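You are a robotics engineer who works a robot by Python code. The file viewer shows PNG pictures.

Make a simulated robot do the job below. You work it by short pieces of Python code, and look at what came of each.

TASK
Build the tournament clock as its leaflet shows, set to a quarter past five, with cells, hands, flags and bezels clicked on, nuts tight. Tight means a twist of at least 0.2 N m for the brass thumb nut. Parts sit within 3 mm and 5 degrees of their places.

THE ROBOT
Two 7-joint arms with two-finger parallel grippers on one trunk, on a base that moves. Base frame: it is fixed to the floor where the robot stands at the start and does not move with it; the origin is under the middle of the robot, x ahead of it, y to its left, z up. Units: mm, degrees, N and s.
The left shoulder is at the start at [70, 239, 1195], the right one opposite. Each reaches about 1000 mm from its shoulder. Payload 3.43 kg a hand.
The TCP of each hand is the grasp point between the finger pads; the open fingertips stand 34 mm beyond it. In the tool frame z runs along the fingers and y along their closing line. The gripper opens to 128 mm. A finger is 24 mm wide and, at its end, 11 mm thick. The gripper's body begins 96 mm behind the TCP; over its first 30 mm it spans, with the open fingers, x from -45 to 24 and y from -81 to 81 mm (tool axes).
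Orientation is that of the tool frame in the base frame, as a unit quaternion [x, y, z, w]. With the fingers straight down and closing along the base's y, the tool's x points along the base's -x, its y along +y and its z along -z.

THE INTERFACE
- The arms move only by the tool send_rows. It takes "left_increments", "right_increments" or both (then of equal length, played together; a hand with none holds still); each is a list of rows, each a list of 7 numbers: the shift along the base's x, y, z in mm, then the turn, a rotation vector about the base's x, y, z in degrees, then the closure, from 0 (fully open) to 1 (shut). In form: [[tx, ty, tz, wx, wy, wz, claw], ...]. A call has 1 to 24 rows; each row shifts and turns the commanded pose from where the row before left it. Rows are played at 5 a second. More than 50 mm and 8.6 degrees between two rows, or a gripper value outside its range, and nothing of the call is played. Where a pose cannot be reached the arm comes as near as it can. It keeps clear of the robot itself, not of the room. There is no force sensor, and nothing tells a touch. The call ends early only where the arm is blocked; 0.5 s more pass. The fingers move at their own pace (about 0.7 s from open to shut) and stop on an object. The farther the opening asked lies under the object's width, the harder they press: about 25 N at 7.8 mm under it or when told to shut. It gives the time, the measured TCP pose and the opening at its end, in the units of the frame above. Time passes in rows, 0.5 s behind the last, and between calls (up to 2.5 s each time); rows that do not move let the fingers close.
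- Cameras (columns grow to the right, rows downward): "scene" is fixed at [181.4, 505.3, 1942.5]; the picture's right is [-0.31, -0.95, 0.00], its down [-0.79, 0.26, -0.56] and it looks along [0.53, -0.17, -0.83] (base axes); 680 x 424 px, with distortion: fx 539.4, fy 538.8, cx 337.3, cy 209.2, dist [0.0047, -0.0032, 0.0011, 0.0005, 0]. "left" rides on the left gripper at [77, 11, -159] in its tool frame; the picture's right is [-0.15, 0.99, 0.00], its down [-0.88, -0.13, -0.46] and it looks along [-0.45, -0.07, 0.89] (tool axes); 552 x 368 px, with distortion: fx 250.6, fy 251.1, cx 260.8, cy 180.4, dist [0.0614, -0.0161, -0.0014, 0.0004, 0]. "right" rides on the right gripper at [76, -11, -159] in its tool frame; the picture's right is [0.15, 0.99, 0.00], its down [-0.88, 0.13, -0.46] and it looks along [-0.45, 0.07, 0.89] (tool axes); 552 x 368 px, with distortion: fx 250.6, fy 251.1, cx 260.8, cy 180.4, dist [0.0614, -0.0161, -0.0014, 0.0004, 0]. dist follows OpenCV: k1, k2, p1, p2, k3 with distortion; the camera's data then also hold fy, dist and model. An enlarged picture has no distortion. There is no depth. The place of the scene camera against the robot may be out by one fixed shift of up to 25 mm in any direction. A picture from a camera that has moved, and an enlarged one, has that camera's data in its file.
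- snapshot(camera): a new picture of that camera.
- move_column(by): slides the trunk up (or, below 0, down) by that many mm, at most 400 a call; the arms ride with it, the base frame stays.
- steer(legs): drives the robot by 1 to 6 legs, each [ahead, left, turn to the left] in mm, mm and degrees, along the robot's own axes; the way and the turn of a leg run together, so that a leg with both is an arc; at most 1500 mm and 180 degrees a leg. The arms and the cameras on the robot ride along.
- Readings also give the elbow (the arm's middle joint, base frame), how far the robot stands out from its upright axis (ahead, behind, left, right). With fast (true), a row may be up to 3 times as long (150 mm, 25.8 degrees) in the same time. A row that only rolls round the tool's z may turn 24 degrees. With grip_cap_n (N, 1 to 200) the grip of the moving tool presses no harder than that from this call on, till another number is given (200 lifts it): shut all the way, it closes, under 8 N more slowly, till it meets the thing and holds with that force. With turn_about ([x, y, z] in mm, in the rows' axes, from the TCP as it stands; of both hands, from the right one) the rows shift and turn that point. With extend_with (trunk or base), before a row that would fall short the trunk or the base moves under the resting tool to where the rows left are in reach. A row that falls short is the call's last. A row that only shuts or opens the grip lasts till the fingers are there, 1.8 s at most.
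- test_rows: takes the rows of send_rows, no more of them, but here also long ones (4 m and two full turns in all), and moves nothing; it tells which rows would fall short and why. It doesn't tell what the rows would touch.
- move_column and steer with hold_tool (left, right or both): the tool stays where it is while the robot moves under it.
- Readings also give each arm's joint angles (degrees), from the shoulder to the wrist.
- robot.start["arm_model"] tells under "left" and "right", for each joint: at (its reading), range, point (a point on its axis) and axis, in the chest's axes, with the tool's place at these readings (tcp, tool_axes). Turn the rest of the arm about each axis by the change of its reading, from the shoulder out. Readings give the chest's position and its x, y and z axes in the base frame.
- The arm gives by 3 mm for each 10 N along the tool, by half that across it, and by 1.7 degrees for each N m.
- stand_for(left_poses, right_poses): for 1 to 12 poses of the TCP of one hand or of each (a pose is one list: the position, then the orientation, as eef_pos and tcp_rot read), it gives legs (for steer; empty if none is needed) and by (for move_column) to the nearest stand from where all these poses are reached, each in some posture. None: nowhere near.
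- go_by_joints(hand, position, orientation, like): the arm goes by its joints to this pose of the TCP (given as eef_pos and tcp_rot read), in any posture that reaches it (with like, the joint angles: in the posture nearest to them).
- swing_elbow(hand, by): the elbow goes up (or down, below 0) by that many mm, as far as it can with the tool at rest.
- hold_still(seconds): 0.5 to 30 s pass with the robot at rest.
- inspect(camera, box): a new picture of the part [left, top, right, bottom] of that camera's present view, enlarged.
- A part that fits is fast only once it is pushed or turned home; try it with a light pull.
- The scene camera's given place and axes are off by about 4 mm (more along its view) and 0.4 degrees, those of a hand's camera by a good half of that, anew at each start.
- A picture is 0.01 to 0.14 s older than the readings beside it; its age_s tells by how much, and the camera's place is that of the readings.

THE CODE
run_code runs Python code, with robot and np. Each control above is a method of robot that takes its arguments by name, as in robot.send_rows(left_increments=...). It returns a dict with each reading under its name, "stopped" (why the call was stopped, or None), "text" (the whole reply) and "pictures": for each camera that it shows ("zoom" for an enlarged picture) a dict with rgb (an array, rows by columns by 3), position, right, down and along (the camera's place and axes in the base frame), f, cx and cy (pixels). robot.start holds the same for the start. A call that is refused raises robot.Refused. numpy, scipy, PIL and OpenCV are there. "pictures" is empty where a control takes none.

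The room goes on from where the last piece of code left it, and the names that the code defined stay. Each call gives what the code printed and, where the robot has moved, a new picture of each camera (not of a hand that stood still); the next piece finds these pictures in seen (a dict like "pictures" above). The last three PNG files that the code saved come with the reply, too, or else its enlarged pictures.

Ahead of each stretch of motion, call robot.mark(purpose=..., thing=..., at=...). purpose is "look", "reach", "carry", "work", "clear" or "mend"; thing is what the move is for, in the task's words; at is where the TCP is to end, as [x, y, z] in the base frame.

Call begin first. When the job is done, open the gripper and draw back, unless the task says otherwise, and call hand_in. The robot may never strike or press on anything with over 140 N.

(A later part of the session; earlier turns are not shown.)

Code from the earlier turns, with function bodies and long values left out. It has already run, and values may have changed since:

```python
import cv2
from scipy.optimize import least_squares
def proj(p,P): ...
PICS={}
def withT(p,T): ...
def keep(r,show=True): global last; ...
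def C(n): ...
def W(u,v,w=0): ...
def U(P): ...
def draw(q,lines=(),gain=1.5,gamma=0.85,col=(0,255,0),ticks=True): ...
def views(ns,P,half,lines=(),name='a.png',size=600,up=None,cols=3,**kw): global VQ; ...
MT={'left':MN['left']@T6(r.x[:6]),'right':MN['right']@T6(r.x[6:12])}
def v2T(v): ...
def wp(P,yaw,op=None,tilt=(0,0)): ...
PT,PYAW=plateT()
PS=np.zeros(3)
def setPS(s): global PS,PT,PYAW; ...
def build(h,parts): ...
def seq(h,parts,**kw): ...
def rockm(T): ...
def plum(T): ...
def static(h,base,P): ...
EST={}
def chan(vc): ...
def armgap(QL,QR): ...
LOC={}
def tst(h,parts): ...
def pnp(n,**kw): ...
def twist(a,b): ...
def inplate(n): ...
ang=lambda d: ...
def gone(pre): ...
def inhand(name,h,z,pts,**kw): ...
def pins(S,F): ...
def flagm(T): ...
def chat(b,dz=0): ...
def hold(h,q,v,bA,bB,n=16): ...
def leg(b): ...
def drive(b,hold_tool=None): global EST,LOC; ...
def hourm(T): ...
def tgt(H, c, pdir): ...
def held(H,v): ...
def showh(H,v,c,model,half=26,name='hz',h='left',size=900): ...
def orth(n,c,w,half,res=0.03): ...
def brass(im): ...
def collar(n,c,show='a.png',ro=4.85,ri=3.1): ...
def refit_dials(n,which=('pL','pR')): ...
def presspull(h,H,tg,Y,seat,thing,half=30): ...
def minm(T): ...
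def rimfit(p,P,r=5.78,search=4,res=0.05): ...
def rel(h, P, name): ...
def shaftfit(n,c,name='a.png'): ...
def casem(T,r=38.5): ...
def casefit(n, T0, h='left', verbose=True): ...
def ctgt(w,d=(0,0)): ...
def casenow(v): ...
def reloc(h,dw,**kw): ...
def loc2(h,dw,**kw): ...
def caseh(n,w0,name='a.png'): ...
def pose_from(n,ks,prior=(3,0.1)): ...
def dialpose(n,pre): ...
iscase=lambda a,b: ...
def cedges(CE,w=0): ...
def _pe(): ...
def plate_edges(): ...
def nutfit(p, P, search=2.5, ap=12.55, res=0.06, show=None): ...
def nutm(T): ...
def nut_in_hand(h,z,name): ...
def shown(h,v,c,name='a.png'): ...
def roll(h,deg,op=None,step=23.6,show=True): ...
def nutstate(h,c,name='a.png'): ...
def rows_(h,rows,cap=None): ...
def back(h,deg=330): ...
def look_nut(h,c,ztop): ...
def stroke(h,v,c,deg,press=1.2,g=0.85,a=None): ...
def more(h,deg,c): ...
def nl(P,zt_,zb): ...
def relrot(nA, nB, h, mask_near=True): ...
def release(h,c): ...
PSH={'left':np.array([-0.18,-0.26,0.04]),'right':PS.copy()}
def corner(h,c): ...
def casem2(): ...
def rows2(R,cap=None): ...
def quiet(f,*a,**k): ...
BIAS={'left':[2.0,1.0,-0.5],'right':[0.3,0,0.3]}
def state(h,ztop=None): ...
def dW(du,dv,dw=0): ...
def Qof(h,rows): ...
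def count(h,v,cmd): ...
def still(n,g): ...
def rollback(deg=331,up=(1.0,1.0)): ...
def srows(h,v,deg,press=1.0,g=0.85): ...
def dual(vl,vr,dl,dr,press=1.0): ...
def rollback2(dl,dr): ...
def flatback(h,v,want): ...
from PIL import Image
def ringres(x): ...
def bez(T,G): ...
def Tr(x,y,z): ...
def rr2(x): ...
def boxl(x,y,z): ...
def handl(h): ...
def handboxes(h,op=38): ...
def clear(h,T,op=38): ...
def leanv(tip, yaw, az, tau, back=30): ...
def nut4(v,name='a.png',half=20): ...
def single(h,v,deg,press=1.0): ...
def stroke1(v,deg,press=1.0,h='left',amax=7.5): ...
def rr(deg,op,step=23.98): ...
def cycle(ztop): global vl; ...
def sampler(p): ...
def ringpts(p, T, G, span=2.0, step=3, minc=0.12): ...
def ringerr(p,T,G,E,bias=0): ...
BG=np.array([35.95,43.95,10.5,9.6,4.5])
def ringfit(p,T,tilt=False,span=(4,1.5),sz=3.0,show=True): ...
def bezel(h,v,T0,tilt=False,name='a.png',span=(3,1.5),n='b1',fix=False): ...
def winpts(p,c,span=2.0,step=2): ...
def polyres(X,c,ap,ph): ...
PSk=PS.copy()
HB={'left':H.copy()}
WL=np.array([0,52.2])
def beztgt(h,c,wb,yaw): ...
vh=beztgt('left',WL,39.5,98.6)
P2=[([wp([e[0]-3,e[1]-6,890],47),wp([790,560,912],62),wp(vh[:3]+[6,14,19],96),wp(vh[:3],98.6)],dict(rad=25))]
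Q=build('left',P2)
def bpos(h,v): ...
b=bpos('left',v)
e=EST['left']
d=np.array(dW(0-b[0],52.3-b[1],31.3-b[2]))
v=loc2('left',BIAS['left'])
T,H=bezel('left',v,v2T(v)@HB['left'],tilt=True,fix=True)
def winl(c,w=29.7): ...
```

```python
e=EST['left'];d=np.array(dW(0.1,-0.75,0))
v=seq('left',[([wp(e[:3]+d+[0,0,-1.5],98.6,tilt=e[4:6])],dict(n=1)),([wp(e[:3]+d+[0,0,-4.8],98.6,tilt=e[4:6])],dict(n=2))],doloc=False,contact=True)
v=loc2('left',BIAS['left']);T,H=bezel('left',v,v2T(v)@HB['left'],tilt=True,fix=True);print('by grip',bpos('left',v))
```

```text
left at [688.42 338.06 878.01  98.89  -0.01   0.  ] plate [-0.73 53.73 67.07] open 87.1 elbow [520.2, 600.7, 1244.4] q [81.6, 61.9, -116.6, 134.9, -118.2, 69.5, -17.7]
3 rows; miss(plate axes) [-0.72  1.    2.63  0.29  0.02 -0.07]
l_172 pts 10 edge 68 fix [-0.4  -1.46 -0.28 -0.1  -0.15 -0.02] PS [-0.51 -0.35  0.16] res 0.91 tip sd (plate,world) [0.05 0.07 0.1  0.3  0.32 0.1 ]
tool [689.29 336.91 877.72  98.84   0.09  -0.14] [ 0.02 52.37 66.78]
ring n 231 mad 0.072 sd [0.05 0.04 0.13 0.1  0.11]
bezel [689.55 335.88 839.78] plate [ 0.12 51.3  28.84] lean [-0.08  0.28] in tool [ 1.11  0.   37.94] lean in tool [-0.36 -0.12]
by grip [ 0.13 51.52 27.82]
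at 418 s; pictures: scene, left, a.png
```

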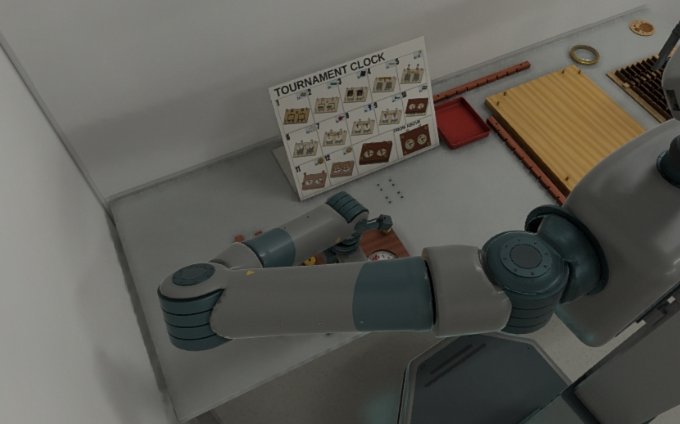

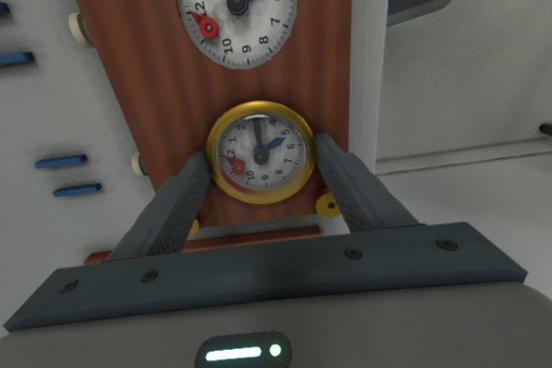

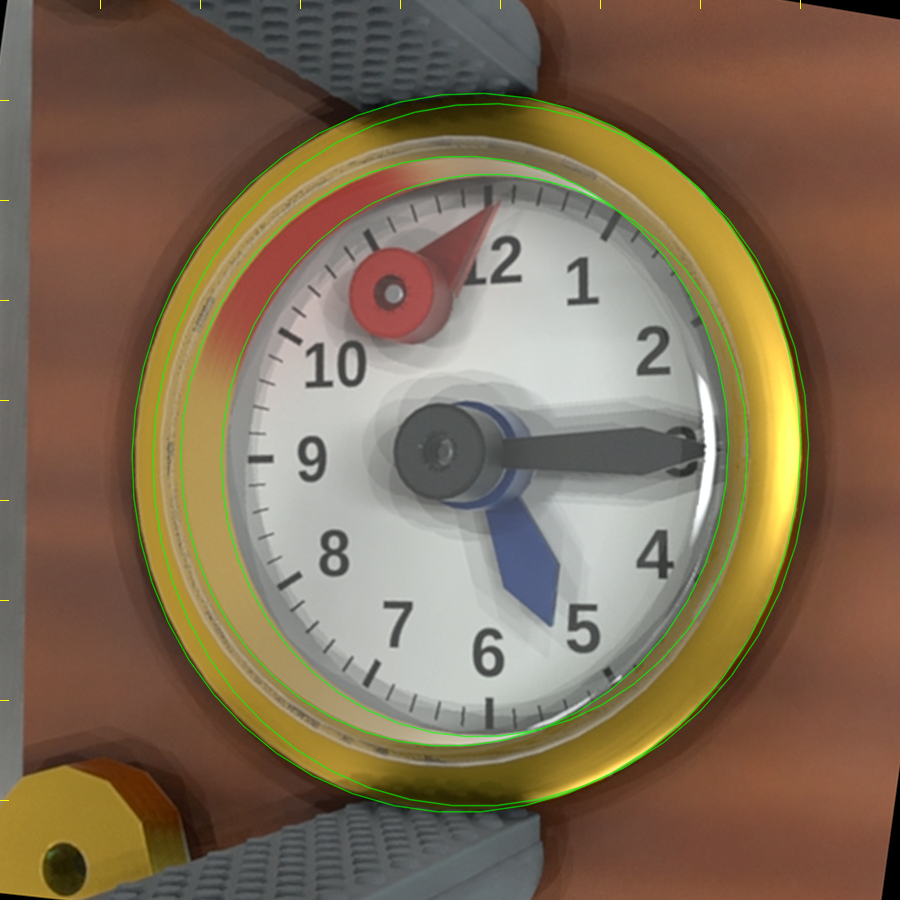

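```python
e=EST['left'];d=np.array(dW(-0.05,0.5,0))
robot.mark(purpose='work',thing='bezel',at=[float(x) for x in beztgt('left',WL,25.2,98.6)[:3]])
v=seq('left',[([wp(e[:3]+d+[0,0,-6.6],98.6,tilt=e[4:6])],dict(n=3))],doloc=False,contact=True)
v=loc2('left',BIAS['left']);T,H=bezel('left',v,v2T(v)@HB['left'],tilt=True,fix=True);print('by grip',bpos('left',v))
```

```text
left at [687.09 337.92 874.84  98.82   0.09   0.01] plate [-2.  53.7 63.9] open 87.1 elbow [523.8, 602.9, 1244.8] q [81.2, 61.8, -116.6, 134.6, -118.6, 69.4, -17.7]
3 rows; miss(plate axes) [-2.01  0.57  6.06  0.22  0.12 -0.06]
l_173 pts 11 edge 68 fix [-0.94 -0.7  -0.96 -0.15 -0.22 -0.07] PS [-0.57 -0.24  0.11] res 0.92 tip sd (plate,world) [0.05 0.06 0.1  0.32 0.32 0.1 ]
tool [688.71 337.27 875.57  98.78   0.24  -0.21] [-0.48 52.71 64.63]
ring n 232 mad 0.068 sd [0.04 0.03 0.12 0.1  0.1 ]
bezel [689.02 336.41 837.56] plate [-0.31 51.81 26.62] lean [-0.13 -0.14] in tool [ 1.03 -0.01 38.01] lean in tool [-0.09 -0.09]
by grip [-0.32 51.94 25.67]
at 419 s; pictures: scene, a.png
```

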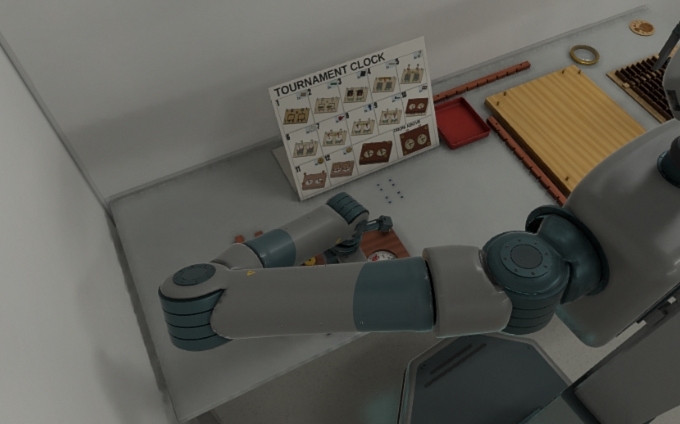

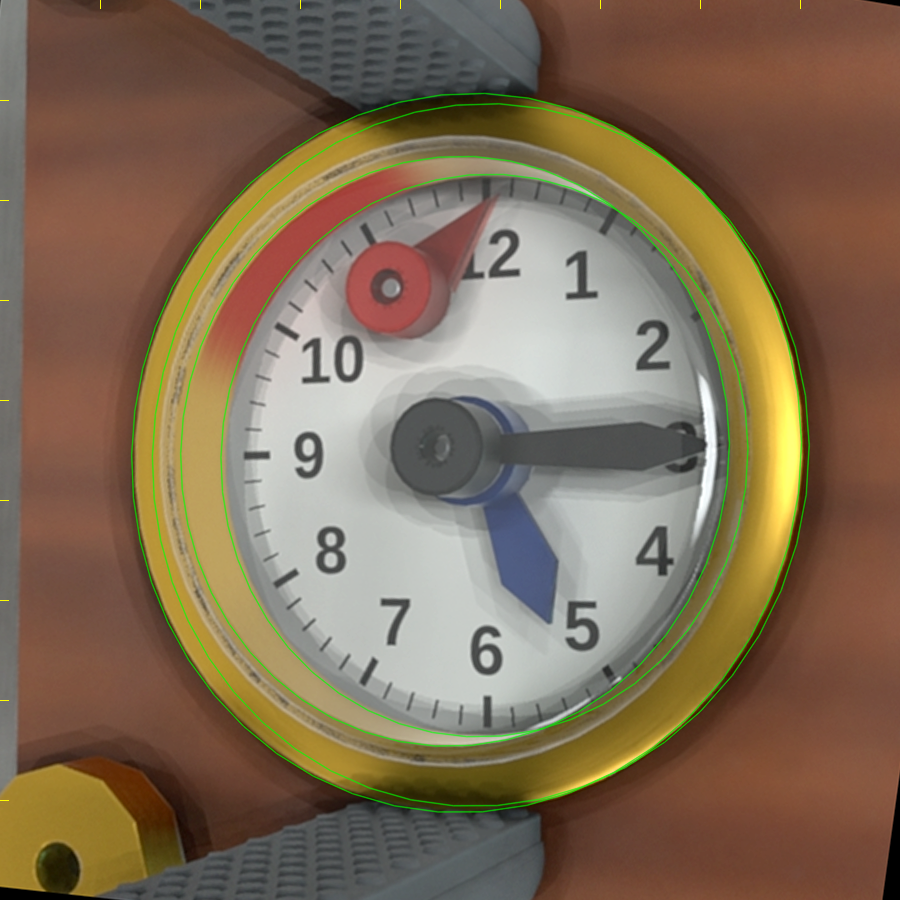

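```python
e=EST['left'];nA=LOC['left'][0];wA=U(v[:3])[2]
v=seq('left',[([wp(e[:3]+np.array(dW(0.2,0.2,-2.5)),98.6,tilt=e[4:6])],dict(n=2))],doloc=False,contact=True)
v=loc2('left',BIAS['left']);T,H=bezel('left',v,v2T(v)@HB['left'],tilt=True,fix=True);print('by grip',bpos('left',v),'sank',wA-U(v[:3])[2])
```

```text
left at [687.17 337.91 874.68  98.83   0.05   0.05] plate [-1.92 53.57 63.74] open 87.1 elbow [523.8, 602.9, 1244.8] q [81.2, 61.8, -116.5, 134.3, -118.4, 69.3, -18.0]
2 rows; miss(plate axes) [-2.14  0.35  8.41  0.23  0.08 -0.02]
l_174 pts 11 edge 69 fix [-0.88 -0.61 -0.88 -0.14 -0.21 -0.05] PS [-0.63 -0.15  0.09] res 0.90 tip sd (plate,world) [0.04 0.06 0.1  0.32 0.32 0.1 ]
tool [688.7  337.36 875.37  98.78   0.19  -0.16] [-0.44 52.7  64.43]
ring n 231 mad 0.069 sd [0.05 0.04 0.13 0.11 0.11]
bezel [688.97 336.54 837.5 ] plate [-0.3  51.84 26.56] lean [-0.1 -0.2] in tool [ 0.96 -0.02 37.87] lean in tool [ 0.02 -0.05]
by grip [-0.32 51.91 25.47] sank 0.2001748141093458
at 420 s; pictures: scene, a.png
```

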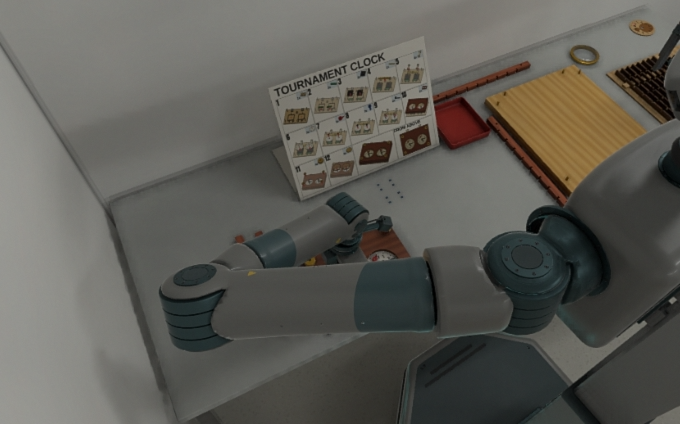

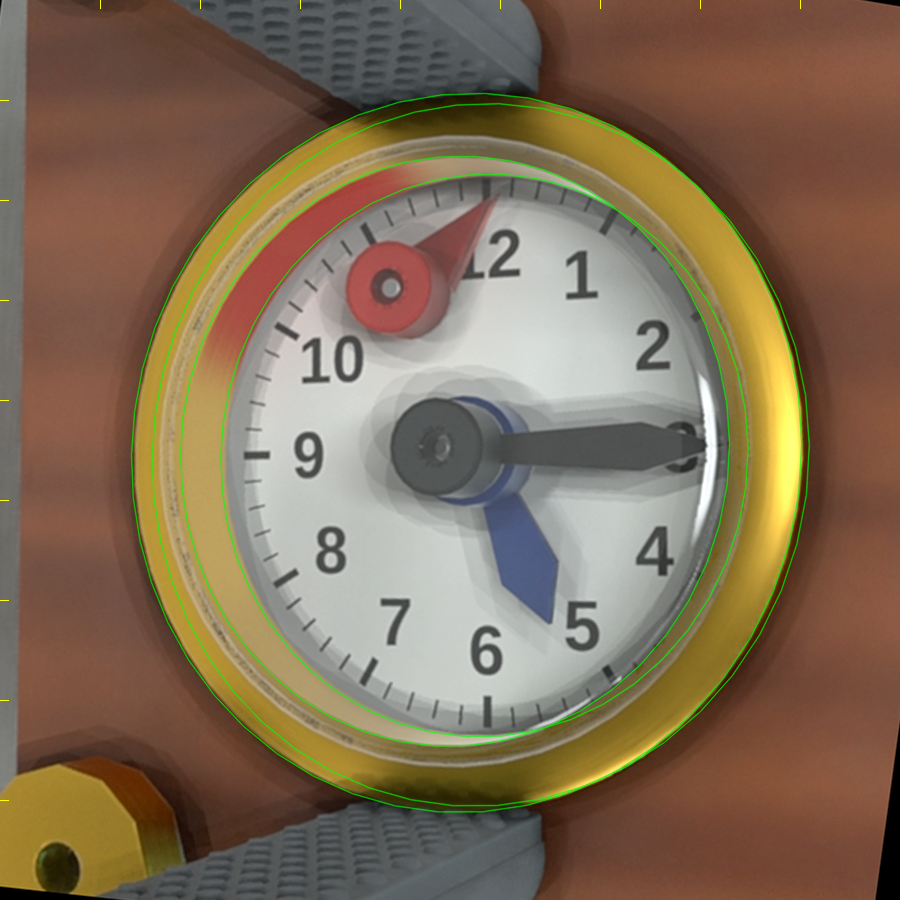

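```python
e=EST['left'];wA=U(v[:3])[2];nA=LOC['left'][0]
v=seq('left',[([wp(e[:3]+[0,0,6.75+1.9],98.6,tilt=e[4:6])],dict(n=3))],doloc=False,contact=True)
v=loc2('left',BIAS['left']);T,H=bezel('left',v,v2T(v)@HB['left'],tilt=True,fix=True);print('by grip',bpos('left',v),'rose',U(v[:3])[2]-wA)
```

```text
left at [687.61 339.21 878.68  98.74  -0.1    0.04] plate [-1.23 54.7  67.74] open 87.1 elbow [519.0, 604.1, 1245.3] q [81.3, 62.1, -116.3, 134.7, -118.2, 69.5, -18.1]
3 rows; miss(plate axes) [-1.5   1.57  3.76  0.14 -0.07 -0.03]
l_175 pts 10 edge 69 fix [-1.15 -2.33  0.94 -0.11 -0.14 -0.05] PS [-0.7  -0.09  0.06] res 0.92 tip sd (plate,world) [0.05 0.06 0.1  0.32 0.31 0.1 ]
tool [689.2  337.89 876.93  98.72   0.02  -0.1 ] [ 0.17 53.08 65.99]
ring n 232 mad 0.078 sd [0.05 0.04 0.13 0.11 0.11]
bezel [689.44 336.89 839.2 ] plate [ 0.26 52.06 28.26] lean [-0.08  0.02] in tool [ 1.03 -0.02 37.73] lean in tool [-0.03 -0.03]
by grip [ 0.24 52.18 27.03] rose 1.5620502056316354
at 421 s; pictures: scene, a.png
```

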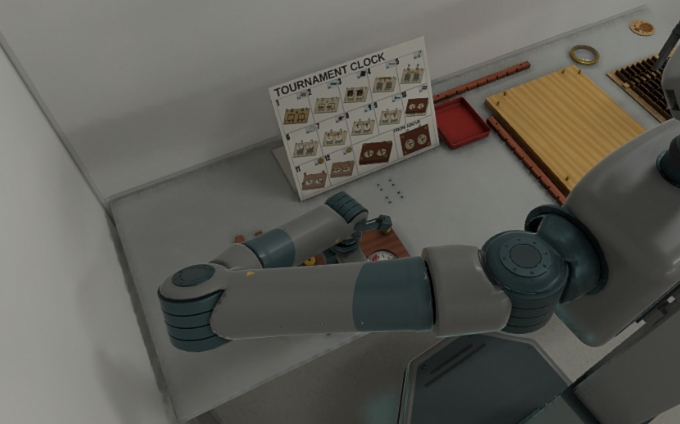

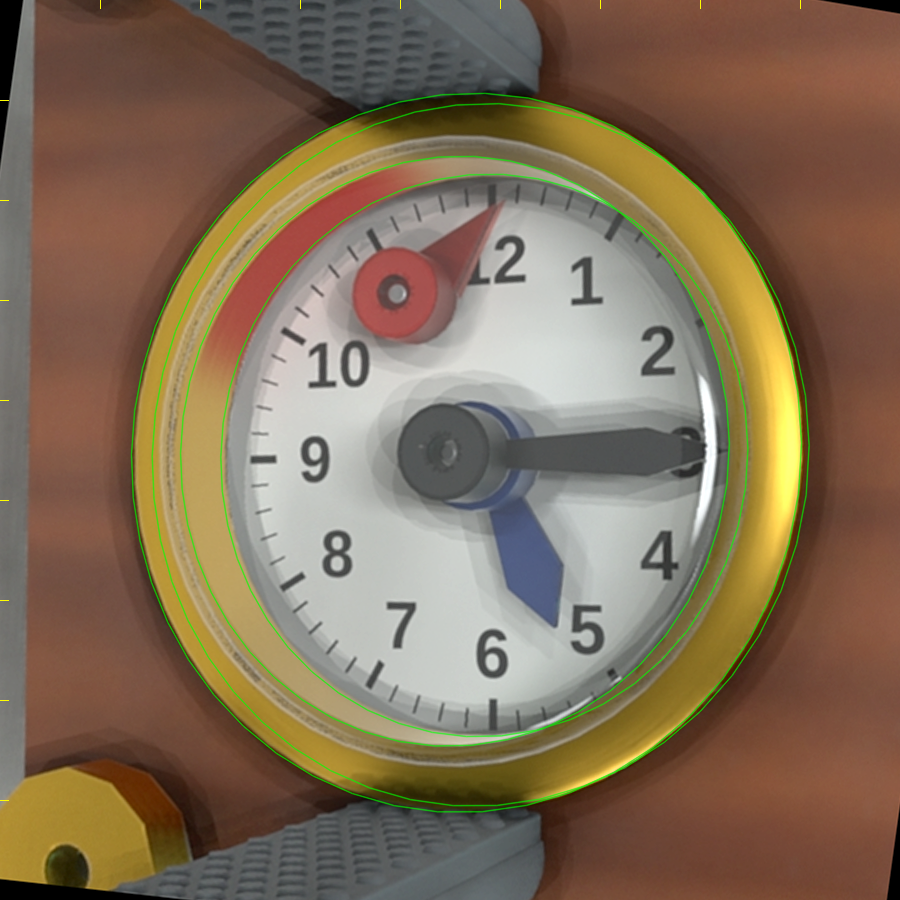

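```python
ns=['l_170','l_171','l_172','l_173','l_174','l_175']
Hb=HB['left']
for n in ns:
    p=withT(PICS[n],MT['left']);Tn=ringfit(p,Hb,tilt=False,span=(2,1.2),show=False);Tn2=ringfit(p,Hb,tilt=True,span=(2,1.2),show=False);print(n,Tn[:3,3],Tn2[:3,3],np.degrees(Tn2[:2,2]))
# polar strips of the ring in the hand's frame: inner wall / glass line does not depend on the background
def strip(n,z,r0,r1):
    p=withT(PICS[n],MT['left']);th=np.radians(np.arange(0,360,1.));r=np.arange(r0,r1,0.04)
    P=np.stack([np.outer(np.cos(th),r),np.outer(np.sin(th),r),np.full((360,len(r)),z)],2)@Hb[:3,:3].T+Hb[:3,3]
    uv=proj(p,P.reshape(-1,3)).reshape(360,len(r),2).astype(np.float32);return cv2.remap(p['rgb'].astype(np.float32),uv[...,0],uv[...,1],cv2.INTER_CUBIC)
S=[strip(n,10.5,34,46) for n in ns]
Image.fromarray(np.clip(np.hstack(S)*1.5,0,255).astype(np.uint8)).resize((1800,720)).save('a.png')
ref=cv2.GaussianBlur(S[2][...,2],(0,0),sigmaX=2,sigmaY=4)
th=np.radians(np.arange(0,360,10)+5);cam=np.linalg.inv(Hb)@[*MT['left'][:3,3],1]
for n,s in zip(ns,S):
    b=cv2.GaussianBlur(s[...,2],(0,0),sigmaX=2,sigmaY=4);d=[];wt=[]
    for i in range(36):
        A=ref[i*10:i*10+10,70:150].mean(0);B=b[i*10:i*10+10,70:150].mean(0);g=np.gradient(A);M=np.c_[g,A,np.ones(80)];x=np.linalg.lstsq(M,B,rcond=None)[0];d.append(-x[0]/x[1]*0.04);wt.append(g.std()/(0.3+(B-M@x).std()))
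    e_=np.c_[np.cos(th),np.sin(th)];M=np.c_[e_,(38.5-e_@cam[:2])/(cam[2]-10.5)];wt=np.array(wt);x=np.linalg.lstsq(M*wt[:,None],np.array(d)*wt,rcond=None)[0];print(n,'ring moved in hand (x,y,up)',x.round(3))
tip=[views([n],W(-50,45,30),14,size=500,name='t.png')[0] for n in ns[2:]]
Image.fromarray(np.hstack([draw(q,[],gain=1.8) for q in tip])).save('b.png')
```

```text
l_170 [ 1.48  0.03 37.08] [ 1.28  0.01 37.54] [-0.04 -0.05]
l_171 [ 1.38  0.01 37.17] [ 1.3   0.01 37.36] [-0.3 -0.1]
l_172 [ 1.25 -0.01 37.57] [ 1.27 -0.01 37.52] [-0.54 -0.15]
l_173 [ 1.29  0.   37.39] [ 1.16 -0.01 37.68] [-0.22 -0.08]
l_174 [ 1.28 -0.   37.12] [ 1.17 -0.01 37.38] [-0.23 -0.05]
l_175 [ 1.33 -0.01 36.95] [ 1.17 -0.02 37.32] [-0.11 -0.02]
l_170 ring moved in hand (x,y,up) [-0.03 -0.02  0.1 ]
l_171 ring moved in hand (x,y,up) [-0.01 -0.01  0.06]
l_172 ring moved in hand (x,y,up) [ 0. -0. -0.]
l_173 ring moved in hand (x,y,up) [-0.02  0.    0.11]
l_174 ring moved in hand (x,y,up) [-0.02  0.    0.3 ]
l_175 ring moved in hand (x,y,up) [-0.01 -0.    0.32]
at 421 s; pictures: a.png, t.png, b.png
```

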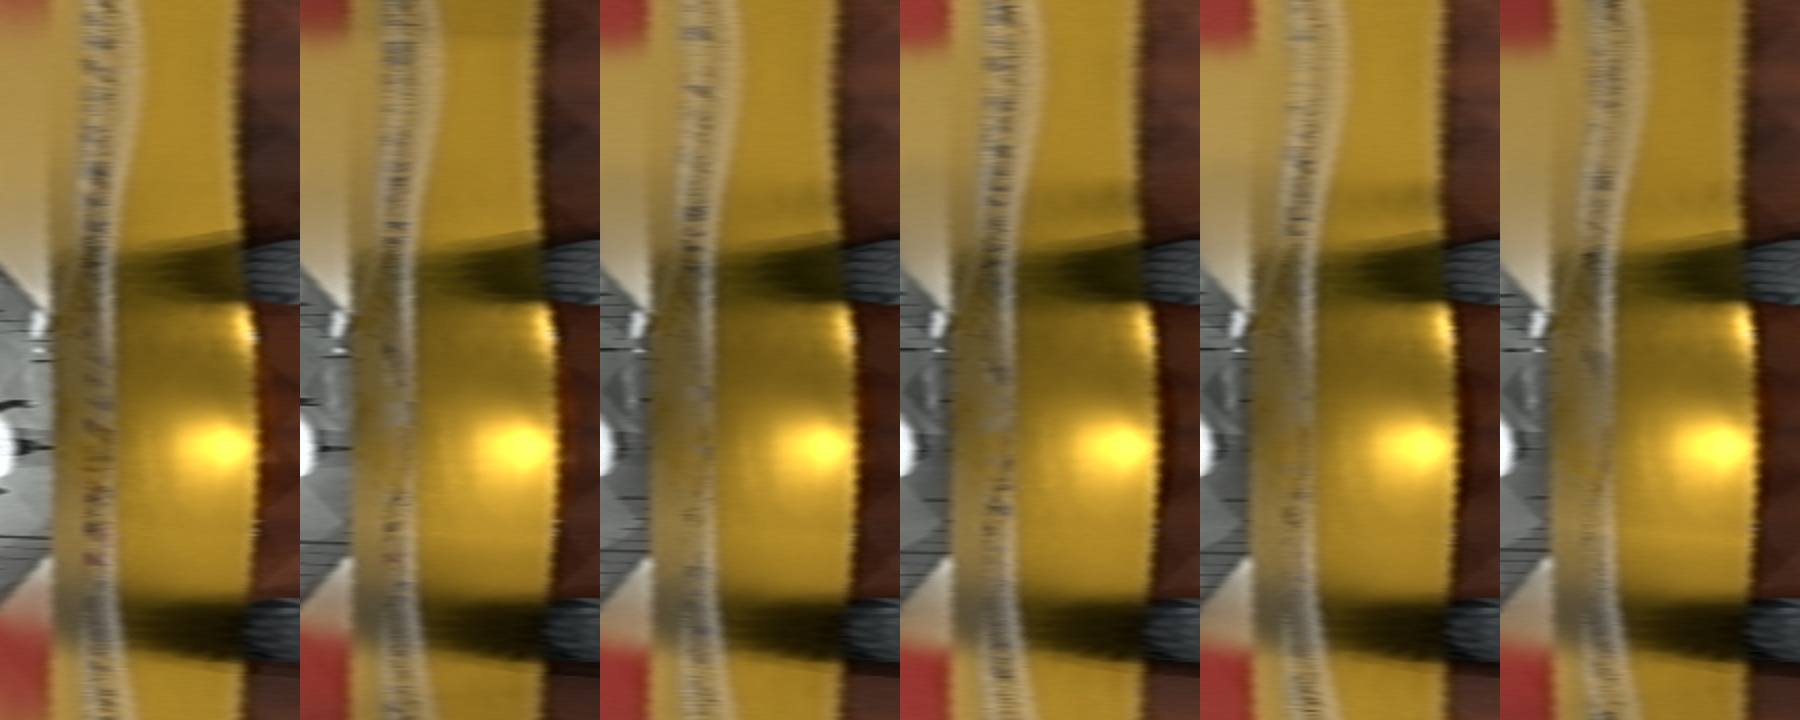

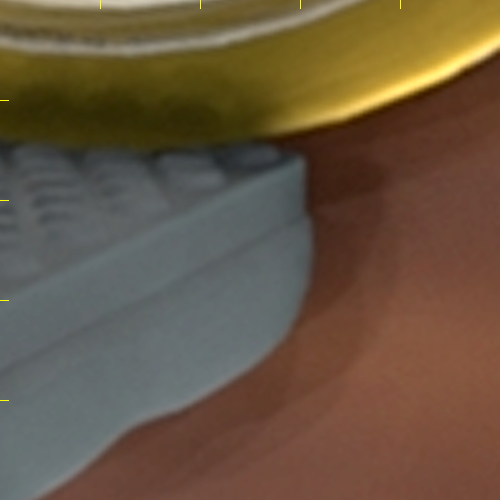

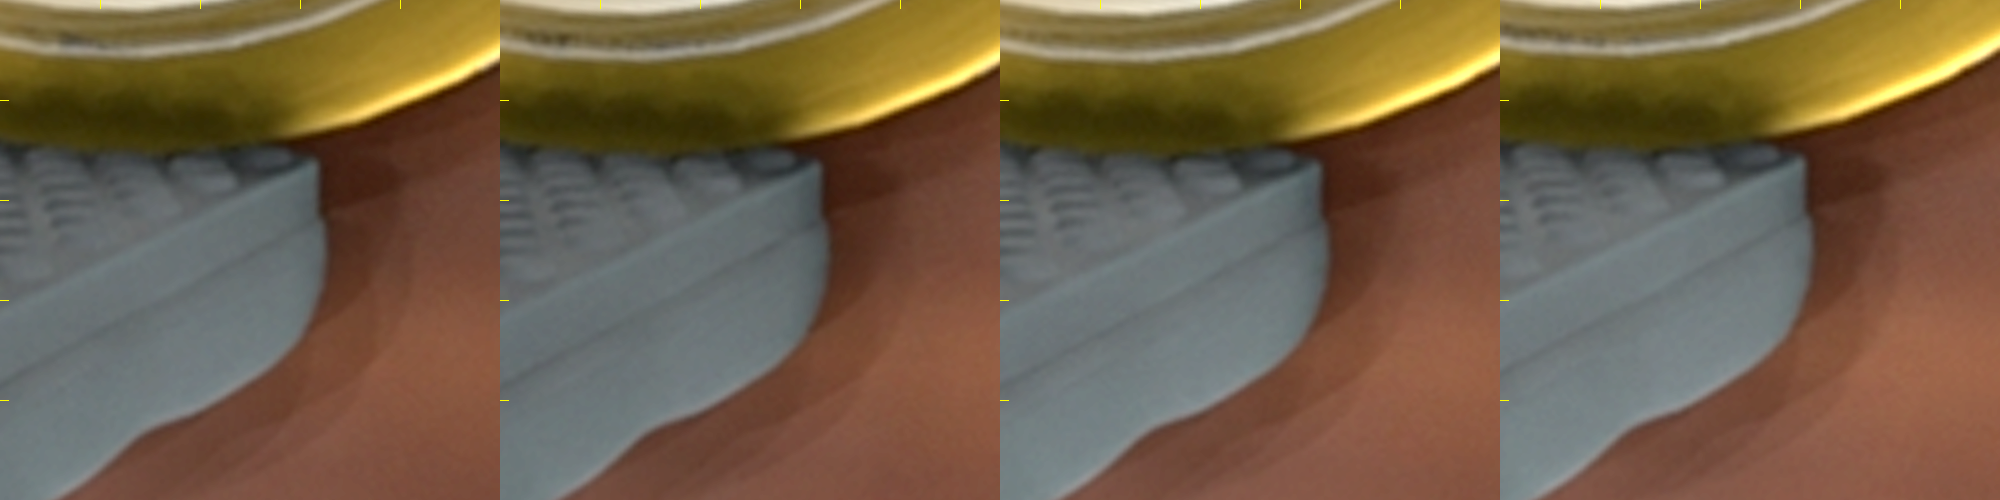

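```python
e=EST['left']
robot.mark(purpose='mend',thing='bezel',at=[float(x) for x in e[:3]+[0,0,-2]])
v=seq('left',[([wp(e[:3]+[0,0,5.0],98.6,tilt=e[4:6])],dict(n=2)),([wp(e[:3]+np.array(dW(-0.1,0,-2.4)),98.6,tilt=e[4:6])],dict(n=3))],doloc=False,contact=True)
v=loc2('left',BIAS['left']);T,H=bezel('left',v,v2T(v)@HB['left'],tilt=True,fix=True);print('by grip',bpos('left',v))
```

```text
left at [687.34 337.97 875.56  98.82  -0.04  -0.01] plate [-1.65 53.44 64.62] open 87.1 elbow [522.4, 602.8, 1241.8] q [80.9, 62.1, -116.1, 134.6, -118.4, 69.4, -18.1]
5 rows; miss(plate axes) [-1.86  0.38  3.03  0.22 -0.01 -0.08]
l_176 pts 11 edge 69 fix [-1.   -0.43 -0.31 -0.04 -0.17 -0.04] PS [-0.77 -0.02  0.04] res 0.86 tip sd (plate,world) [0.04 0.06 0.1  0.32 0.3  0.1 ]
tool [688.86 337.56 875.7   98.78   0.    -0.17] [-0.15 52.75 64.76]
ring n 230 mad 0.071 sd [0.05 0.04 0.13 0.11 0.11]
bezel [689.15 336.61 837.9 ] plate [-0.01 51.76 26.96] lean [-0.1  -0.22] in tool [ 0.97 -0.03 37.81] lean in tool [ 0.23 -0.04]
by grip [-0.04 51.83 25.8 ]
at 422 s; pictures: scene, a.png
```

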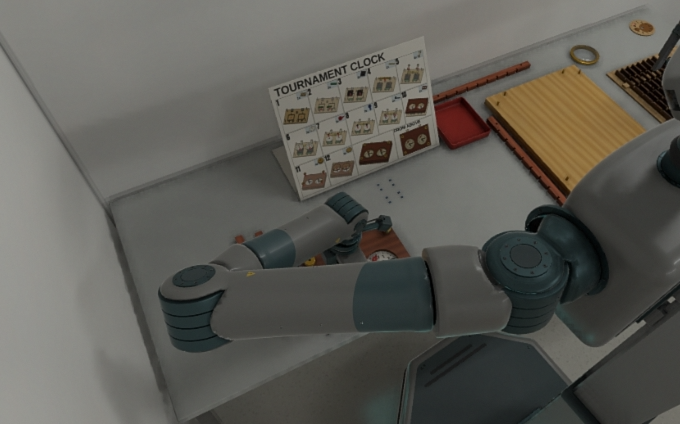

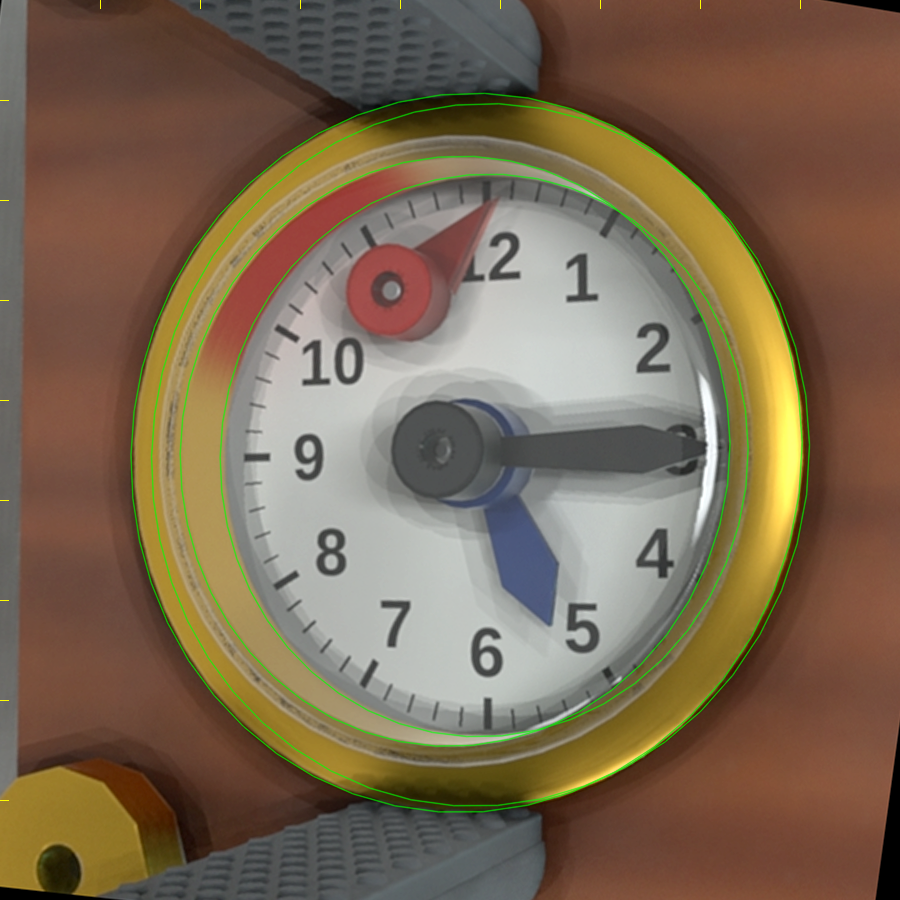

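```python
e=EST['left']
robot.mark(purpose='work',thing='bezel',at=[float(x) for x in W(*WL,69.5)])
d=np.array(dW(0.1,-0.6,0))
v=seq('left',[('grip',94),([wp(e[:3]+d+[0,0,10.2],98.6,94,tilt=e[4:6])],dict(n=2)),('grip',78)],doloc=False,contact=True)
v=loc2('left',BIAS['left']);T0=T.copy();T,H=bezel('left',v,T,tilt=True,fix=True)
```

```text
left at [687.78 338.03 884.39  98.84   0.13   0.05] plate [-1.16 53.37 73.45] open 78.1 elbow [524.0, 605.1, 1248.4] q [83.1, 62.1, -116.9, 135.4, -117.1, 70.0, -17.7]
4 rows; miss(plate axes) [-1.52  0.97  1.67  0.24  0.16 -0.02]
l_177 pts 12 edge 72 fix [-1.69 -0.87 -0.49 -0.06 -0.22  0.01] PS [-0.33 -0.37 -0.06] res 0.89 tip sd (plate,world) [0.05 0.06 0.1  0.21 0.19 0.1 ]
tool [690.16 337.22 884.52  98.73   0.19  -0.15] [ 0.55 52.56 73.58]
ring n 198 mad 0.059 sd [0.05 0.04 0.15 0.11 0.12]
bezel [689.92 336.48 837.84] plate [ 0.2  51.86 26.9 ] lean [-0.24  0.15] in tool [ 0.83  0.5  46.67] lean in tool [-0.36  0.03]
at 424 s; pictures: scene, left, a.png
```

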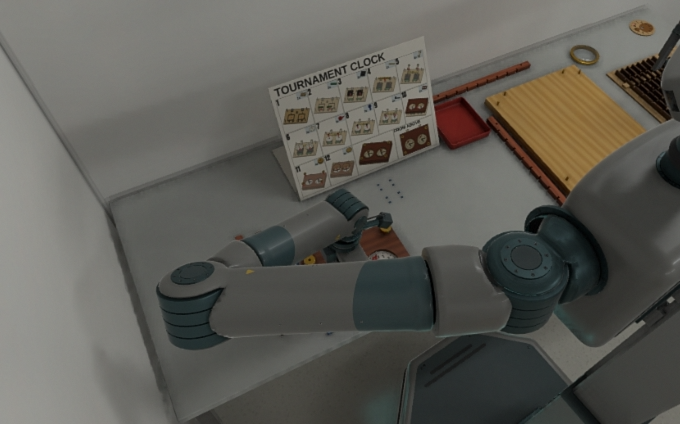

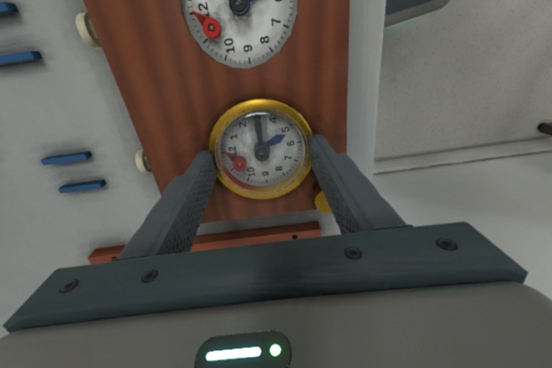

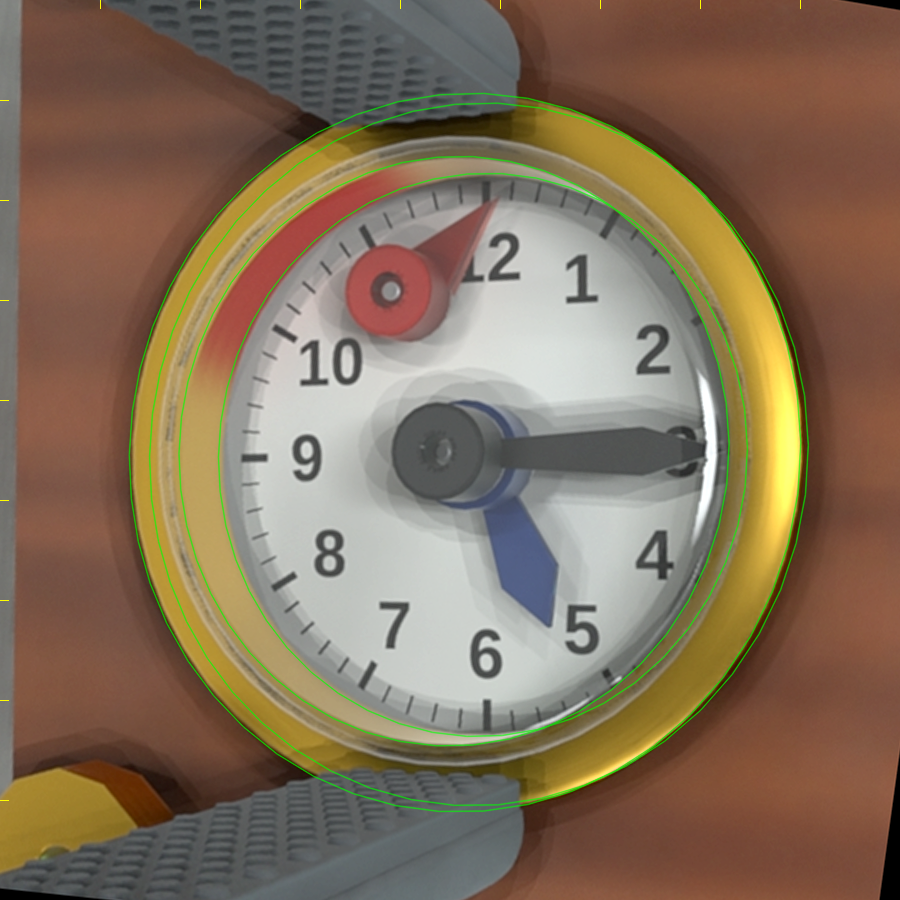

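```python
e=EST['left'];d=np.array(dW(-0.4,-0.4,0));wfree=U(v[:3])[2]
v=seq('left',[([wp(e[:3]+d+[0,0,-3.4],98.6,tilt=e[4:6])],dict(n=1)),([wp(e[:3]+d+[0,0,-14],98.6,tilt=e[4:6])],dict(n=4))],doloc=False,contact=True)
v=loc2('left',BIAS['left']);T,H=bezel('left',v,T,tilt=True,fix=True);print('overtravel',U(v[:3])[2]-(wfree-14),last['left_gripper_width'])
```

```text
left at [687.51 336.88 881.47  98.77   0.19   0.03] plate [-2.12 52.63 70.53] open 77.3 elbow [524.2, 604.1, 1245.1] q [82.4, 61.9, -116.8, 135.0, -117.6, 69.7, -17.8]
5 rows; miss(plate axes) [-1.56  0.28 12.74  0.17  0.22 -0.04]
l_178 pts 12 edge 71 fix [-0.82 -0.97 -0.27 -0.11 -0.19 -0.03] PS [-0.32 -0.31 -0.08] res 0.84 tip sd (plate,world) [0.05 0.06 0.1  0.16 0.17 0.1 ]
tool [688.93 336.21 881.42  98.71   0.3   -0.15] [-0.86 51.69 70.48]
ring n 196 mad 0.061 sd [0.05 0.04 0.14 0.11 0.12]
bezel [689.48 336.27 837.93] plate [-0.3  51.66 26.99] lean [-0.18  0.17] in tool [ 0.24 -0.4  43.49] lean in tool [-0.47 -0.05]
overtravel 10.902338684218194 77.3
at 425 s; pictures: scene, left, a.png
```

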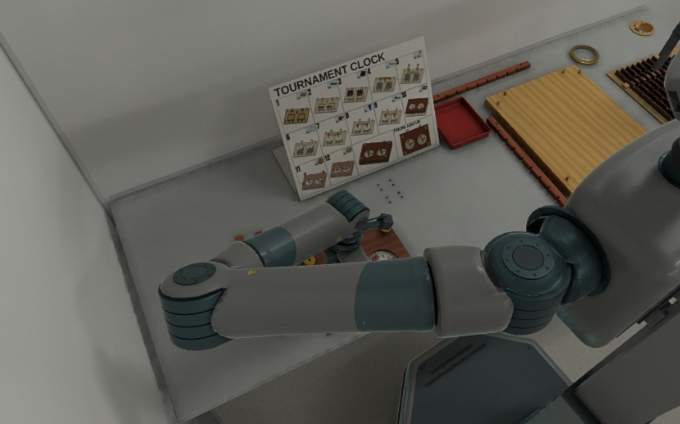

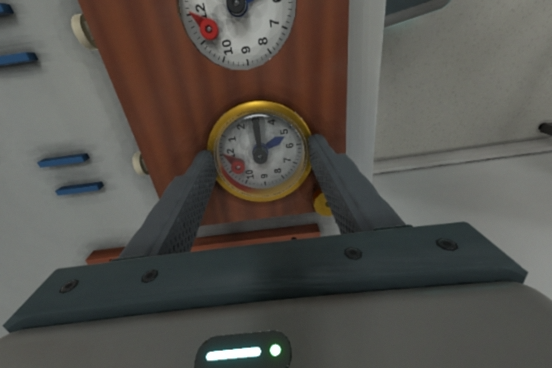

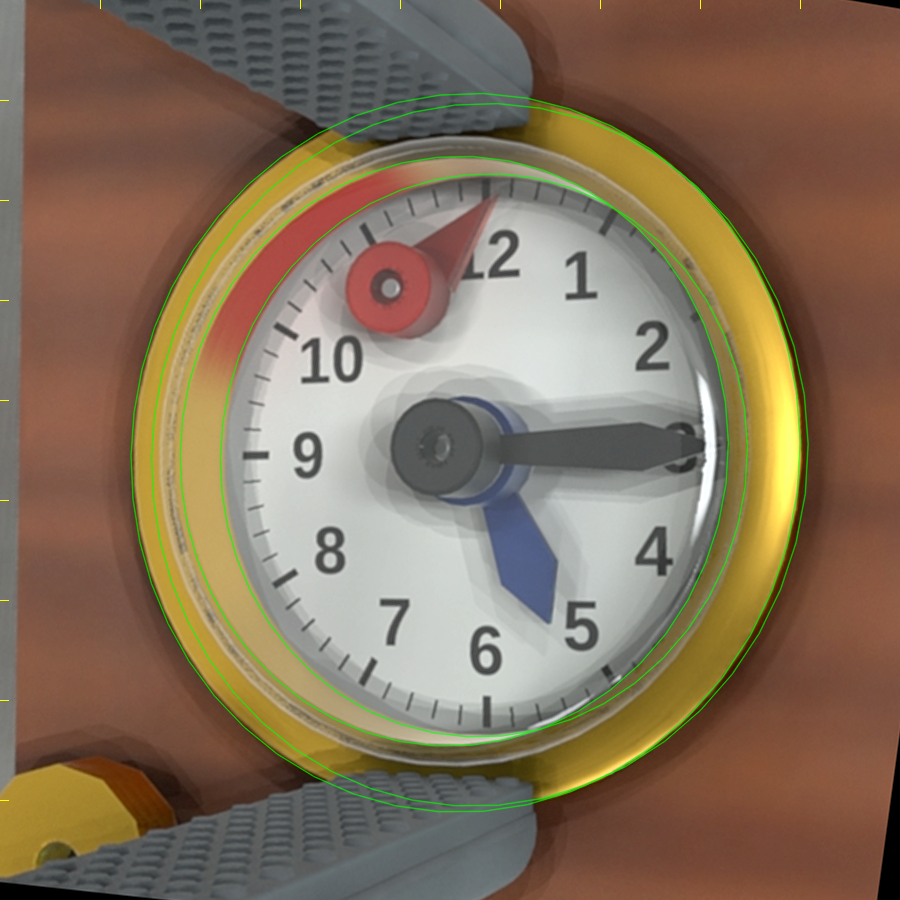

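```python
e=EST['left'];TS=T.copy();nPress=LOC['left'][0]
d=np.array(dW(0.5,0.5,0))
v=seq('left',[([wp(e[:3]+d+[0,0,12.4],98.6,78,tilt=e[4:6])],dict(n=2)),('grip',95),([wp(e[:3]+d+[0,0,5.0],98.6,95,tilt=e[4:6])],dict(n=2))],doloc=False,contact=True)
v=loc2('left',BIAS['left']);T,H=bezel('left',v,T,tilt=True,fix=True)
```

```text
left at [687.93 340.4  875.48  98.75   0.26   0.14] plate [-1.22 55.97 64.54] open 94.6 elbow [522.4, 603.2, 1242.9] q [81.6, 61.9, -116.7, 134.9, -118.4, 69.7, -17.6]
5 rows; miss(plate axes) [-1.12  3.19  1.75  0.15  0.29  0.07]
l_179 pts 10 edge 68 fix [-0.41 -2.42 -1.71 -0.07 -0.18 -0.04] PS [-0.34 -0.17 -0.08] res 0.90 tip sd (plate,world) [0.05 0.06 0.1  0.3  0.35 0.1 ]
tool [688.91 337.64 875.97  98.71   0.33  -0.03] [-0.64 52.96 65.03]
ring n 232 mad 0.060 sd [0.03 0.03 0.1  0.09 0.09]
bezel [689.4  336.43 837.87] plate [-0.33 51.69 26.93] lean [-0.11  0.09] in tool [ 1.48 -0.25 38.09] lean in tool [-0.43  0.02]
at 427 s; pictures: scene, left, a.png
```

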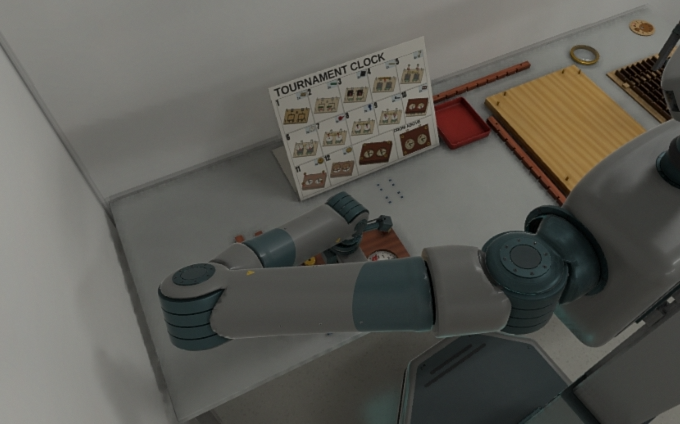

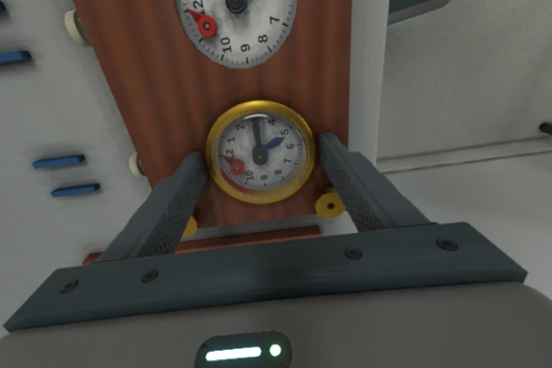

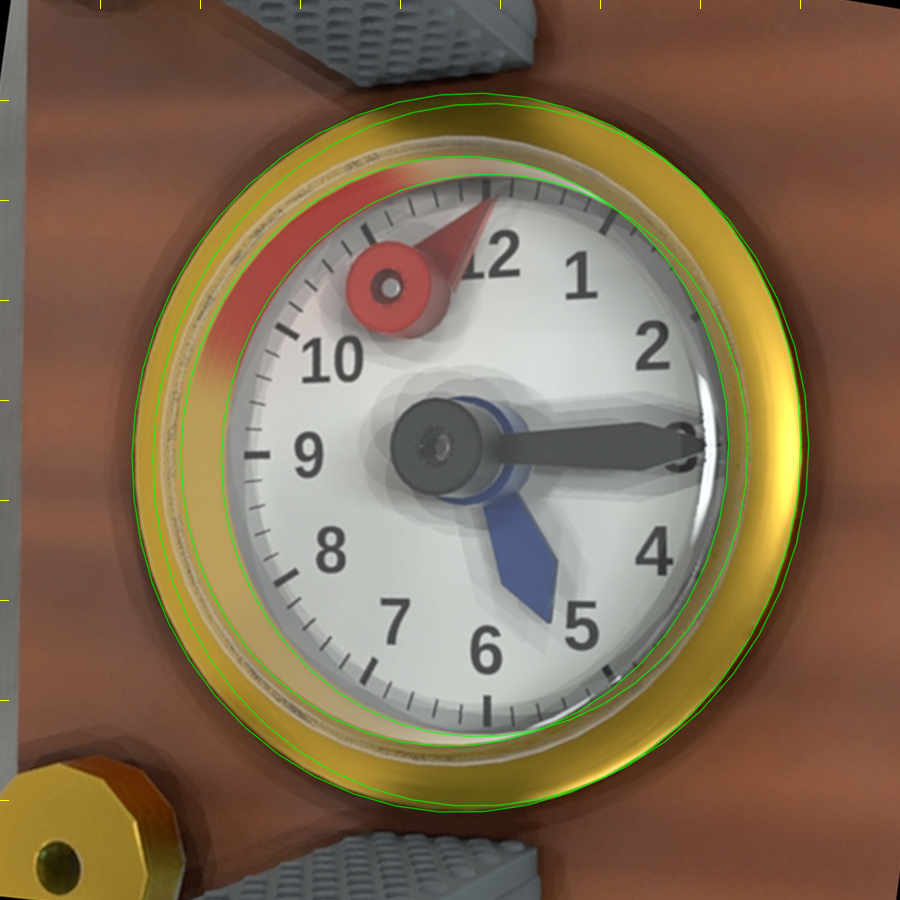

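```python
wA=U(v[:3])[2];TA=U(T[:3,3])
rows_('left',[[0,0,0,0,0,0,1],[0,0,1.0,0,0,0,1]],cap=25)
v=loc2('left',BIAS['left']);T,H=bezel('left',v,T,tilt=True,fix=True);print('hand rose',U(v[:3])[2]-wA,'bezel moved',U(T[:3,3])-TA)
```

```text
left at [688.42 337.88 876.42  98.81   0.22   0.15] plate [-1.08 53.27 65.48] open 87.1 elbow [522.4, 603.2, 1242.9] q [81.6, 61.9, -116.6, 134.8, -118.3, 69.6, -17.7]
l_180 pts 11 edge 69 fix [-0.09 -0.67  0.54 -0.02 -0.21 -0.04] PS [-0.34 -0.14 -0.06] res 0.82 tip sd (plate,world) [0.04 0.05 0.09 0.3  0.3  0.09]
tool [689.15 337.58 875.65  98.75   0.24  -0.05] [-0.39 52.83 64.71]
ring n 230 mad 0.070 sd [0.05 0.04 0.13 0.1  0.11]
bezel [689.39 336.54 837.61] plate [-0.31 51.77 26.67] lean [-0.07 -0.2 ] in tool [ 1.21 -0.03 38.04] lean in tool [-0.03  0.02]
hand rose -0.31332211709082003 bezel moved [ 0.02  0.08 -0.26]
at 428 s; pictures: scene, left, a.png
```

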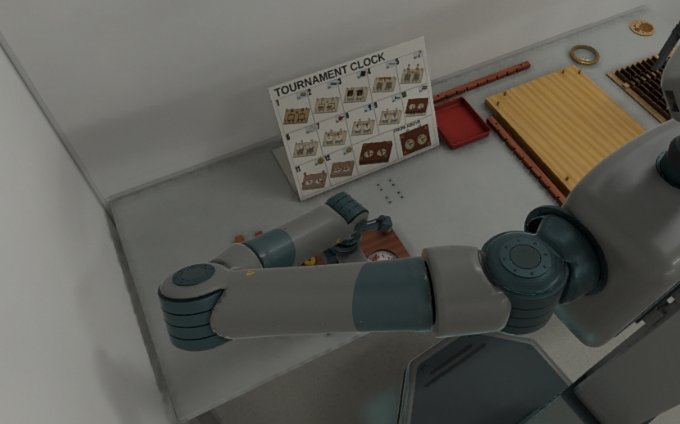

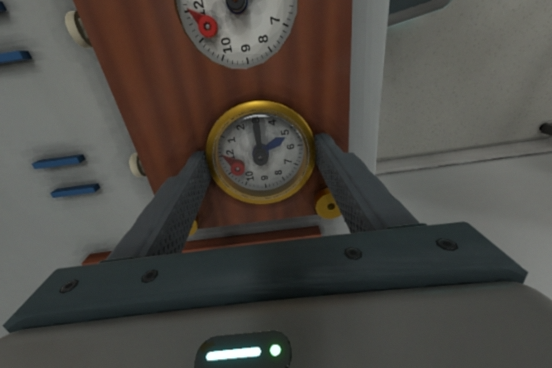

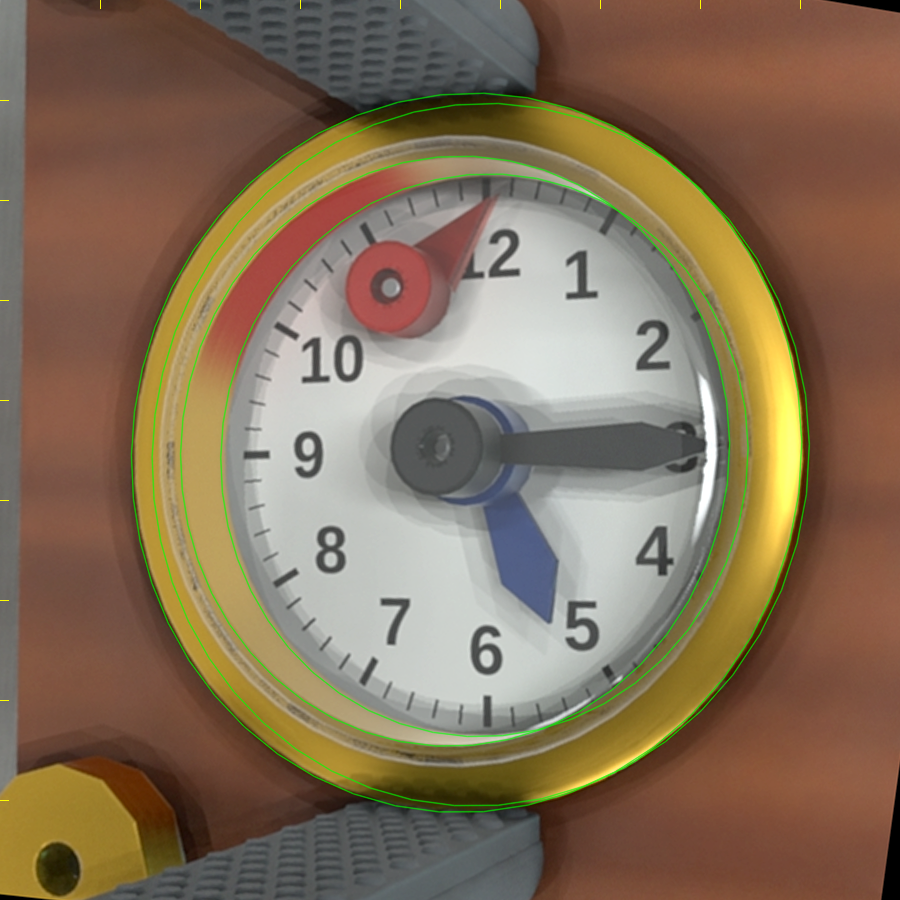

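```python
rows_('left',[[0,0,0.9,0,0,0,1]],cap=25)
v=loc2('left',BIAS['left']);T,H=bezel('left',v,T,tilt=True,fix=True);print('hand rose',U(v[:3])[2]-wA,'bezel moved',U(T[:3,3])-TA)
```

```text
left at [688.42 337.81 876.44  98.81   0.23   0.15] plate [-1.07 53.17 65.49] open 87.1 elbow [522.4, 603.2, 1242.9] q [81.6, 61.9, -116.6, 134.8, -118.3, 69.6, -17.7]
l_181 pts 11 edge 70 fix [-0.11 -0.6   0.59 -0.02 -0.2  -0.04] PS [-0.35 -0.11 -0.05] res 0.82 tip sd (plate,world) [0.05 0.05 0.09 0.3  0.3  0.09]
tool [689.13 337.6  875.65  98.76   0.25  -0.04] [-0.38 52.83 64.71]
ring n 231 mad 0.089 sd [0.05 0.04 0.13 0.11 0.11]
bezel [689.35 336.54 837.64] plate [-0.33 51.75 26.7 ] lean [-0.14 -0.2 ] in tool [ 1.24 -0.   38.  ] lean in tool [-0.06  0.09]
hand rose -0.31421487290674577 bezel moved [-0.    0.06 -0.23]
at 429 s; pictures: scene, a.png
```

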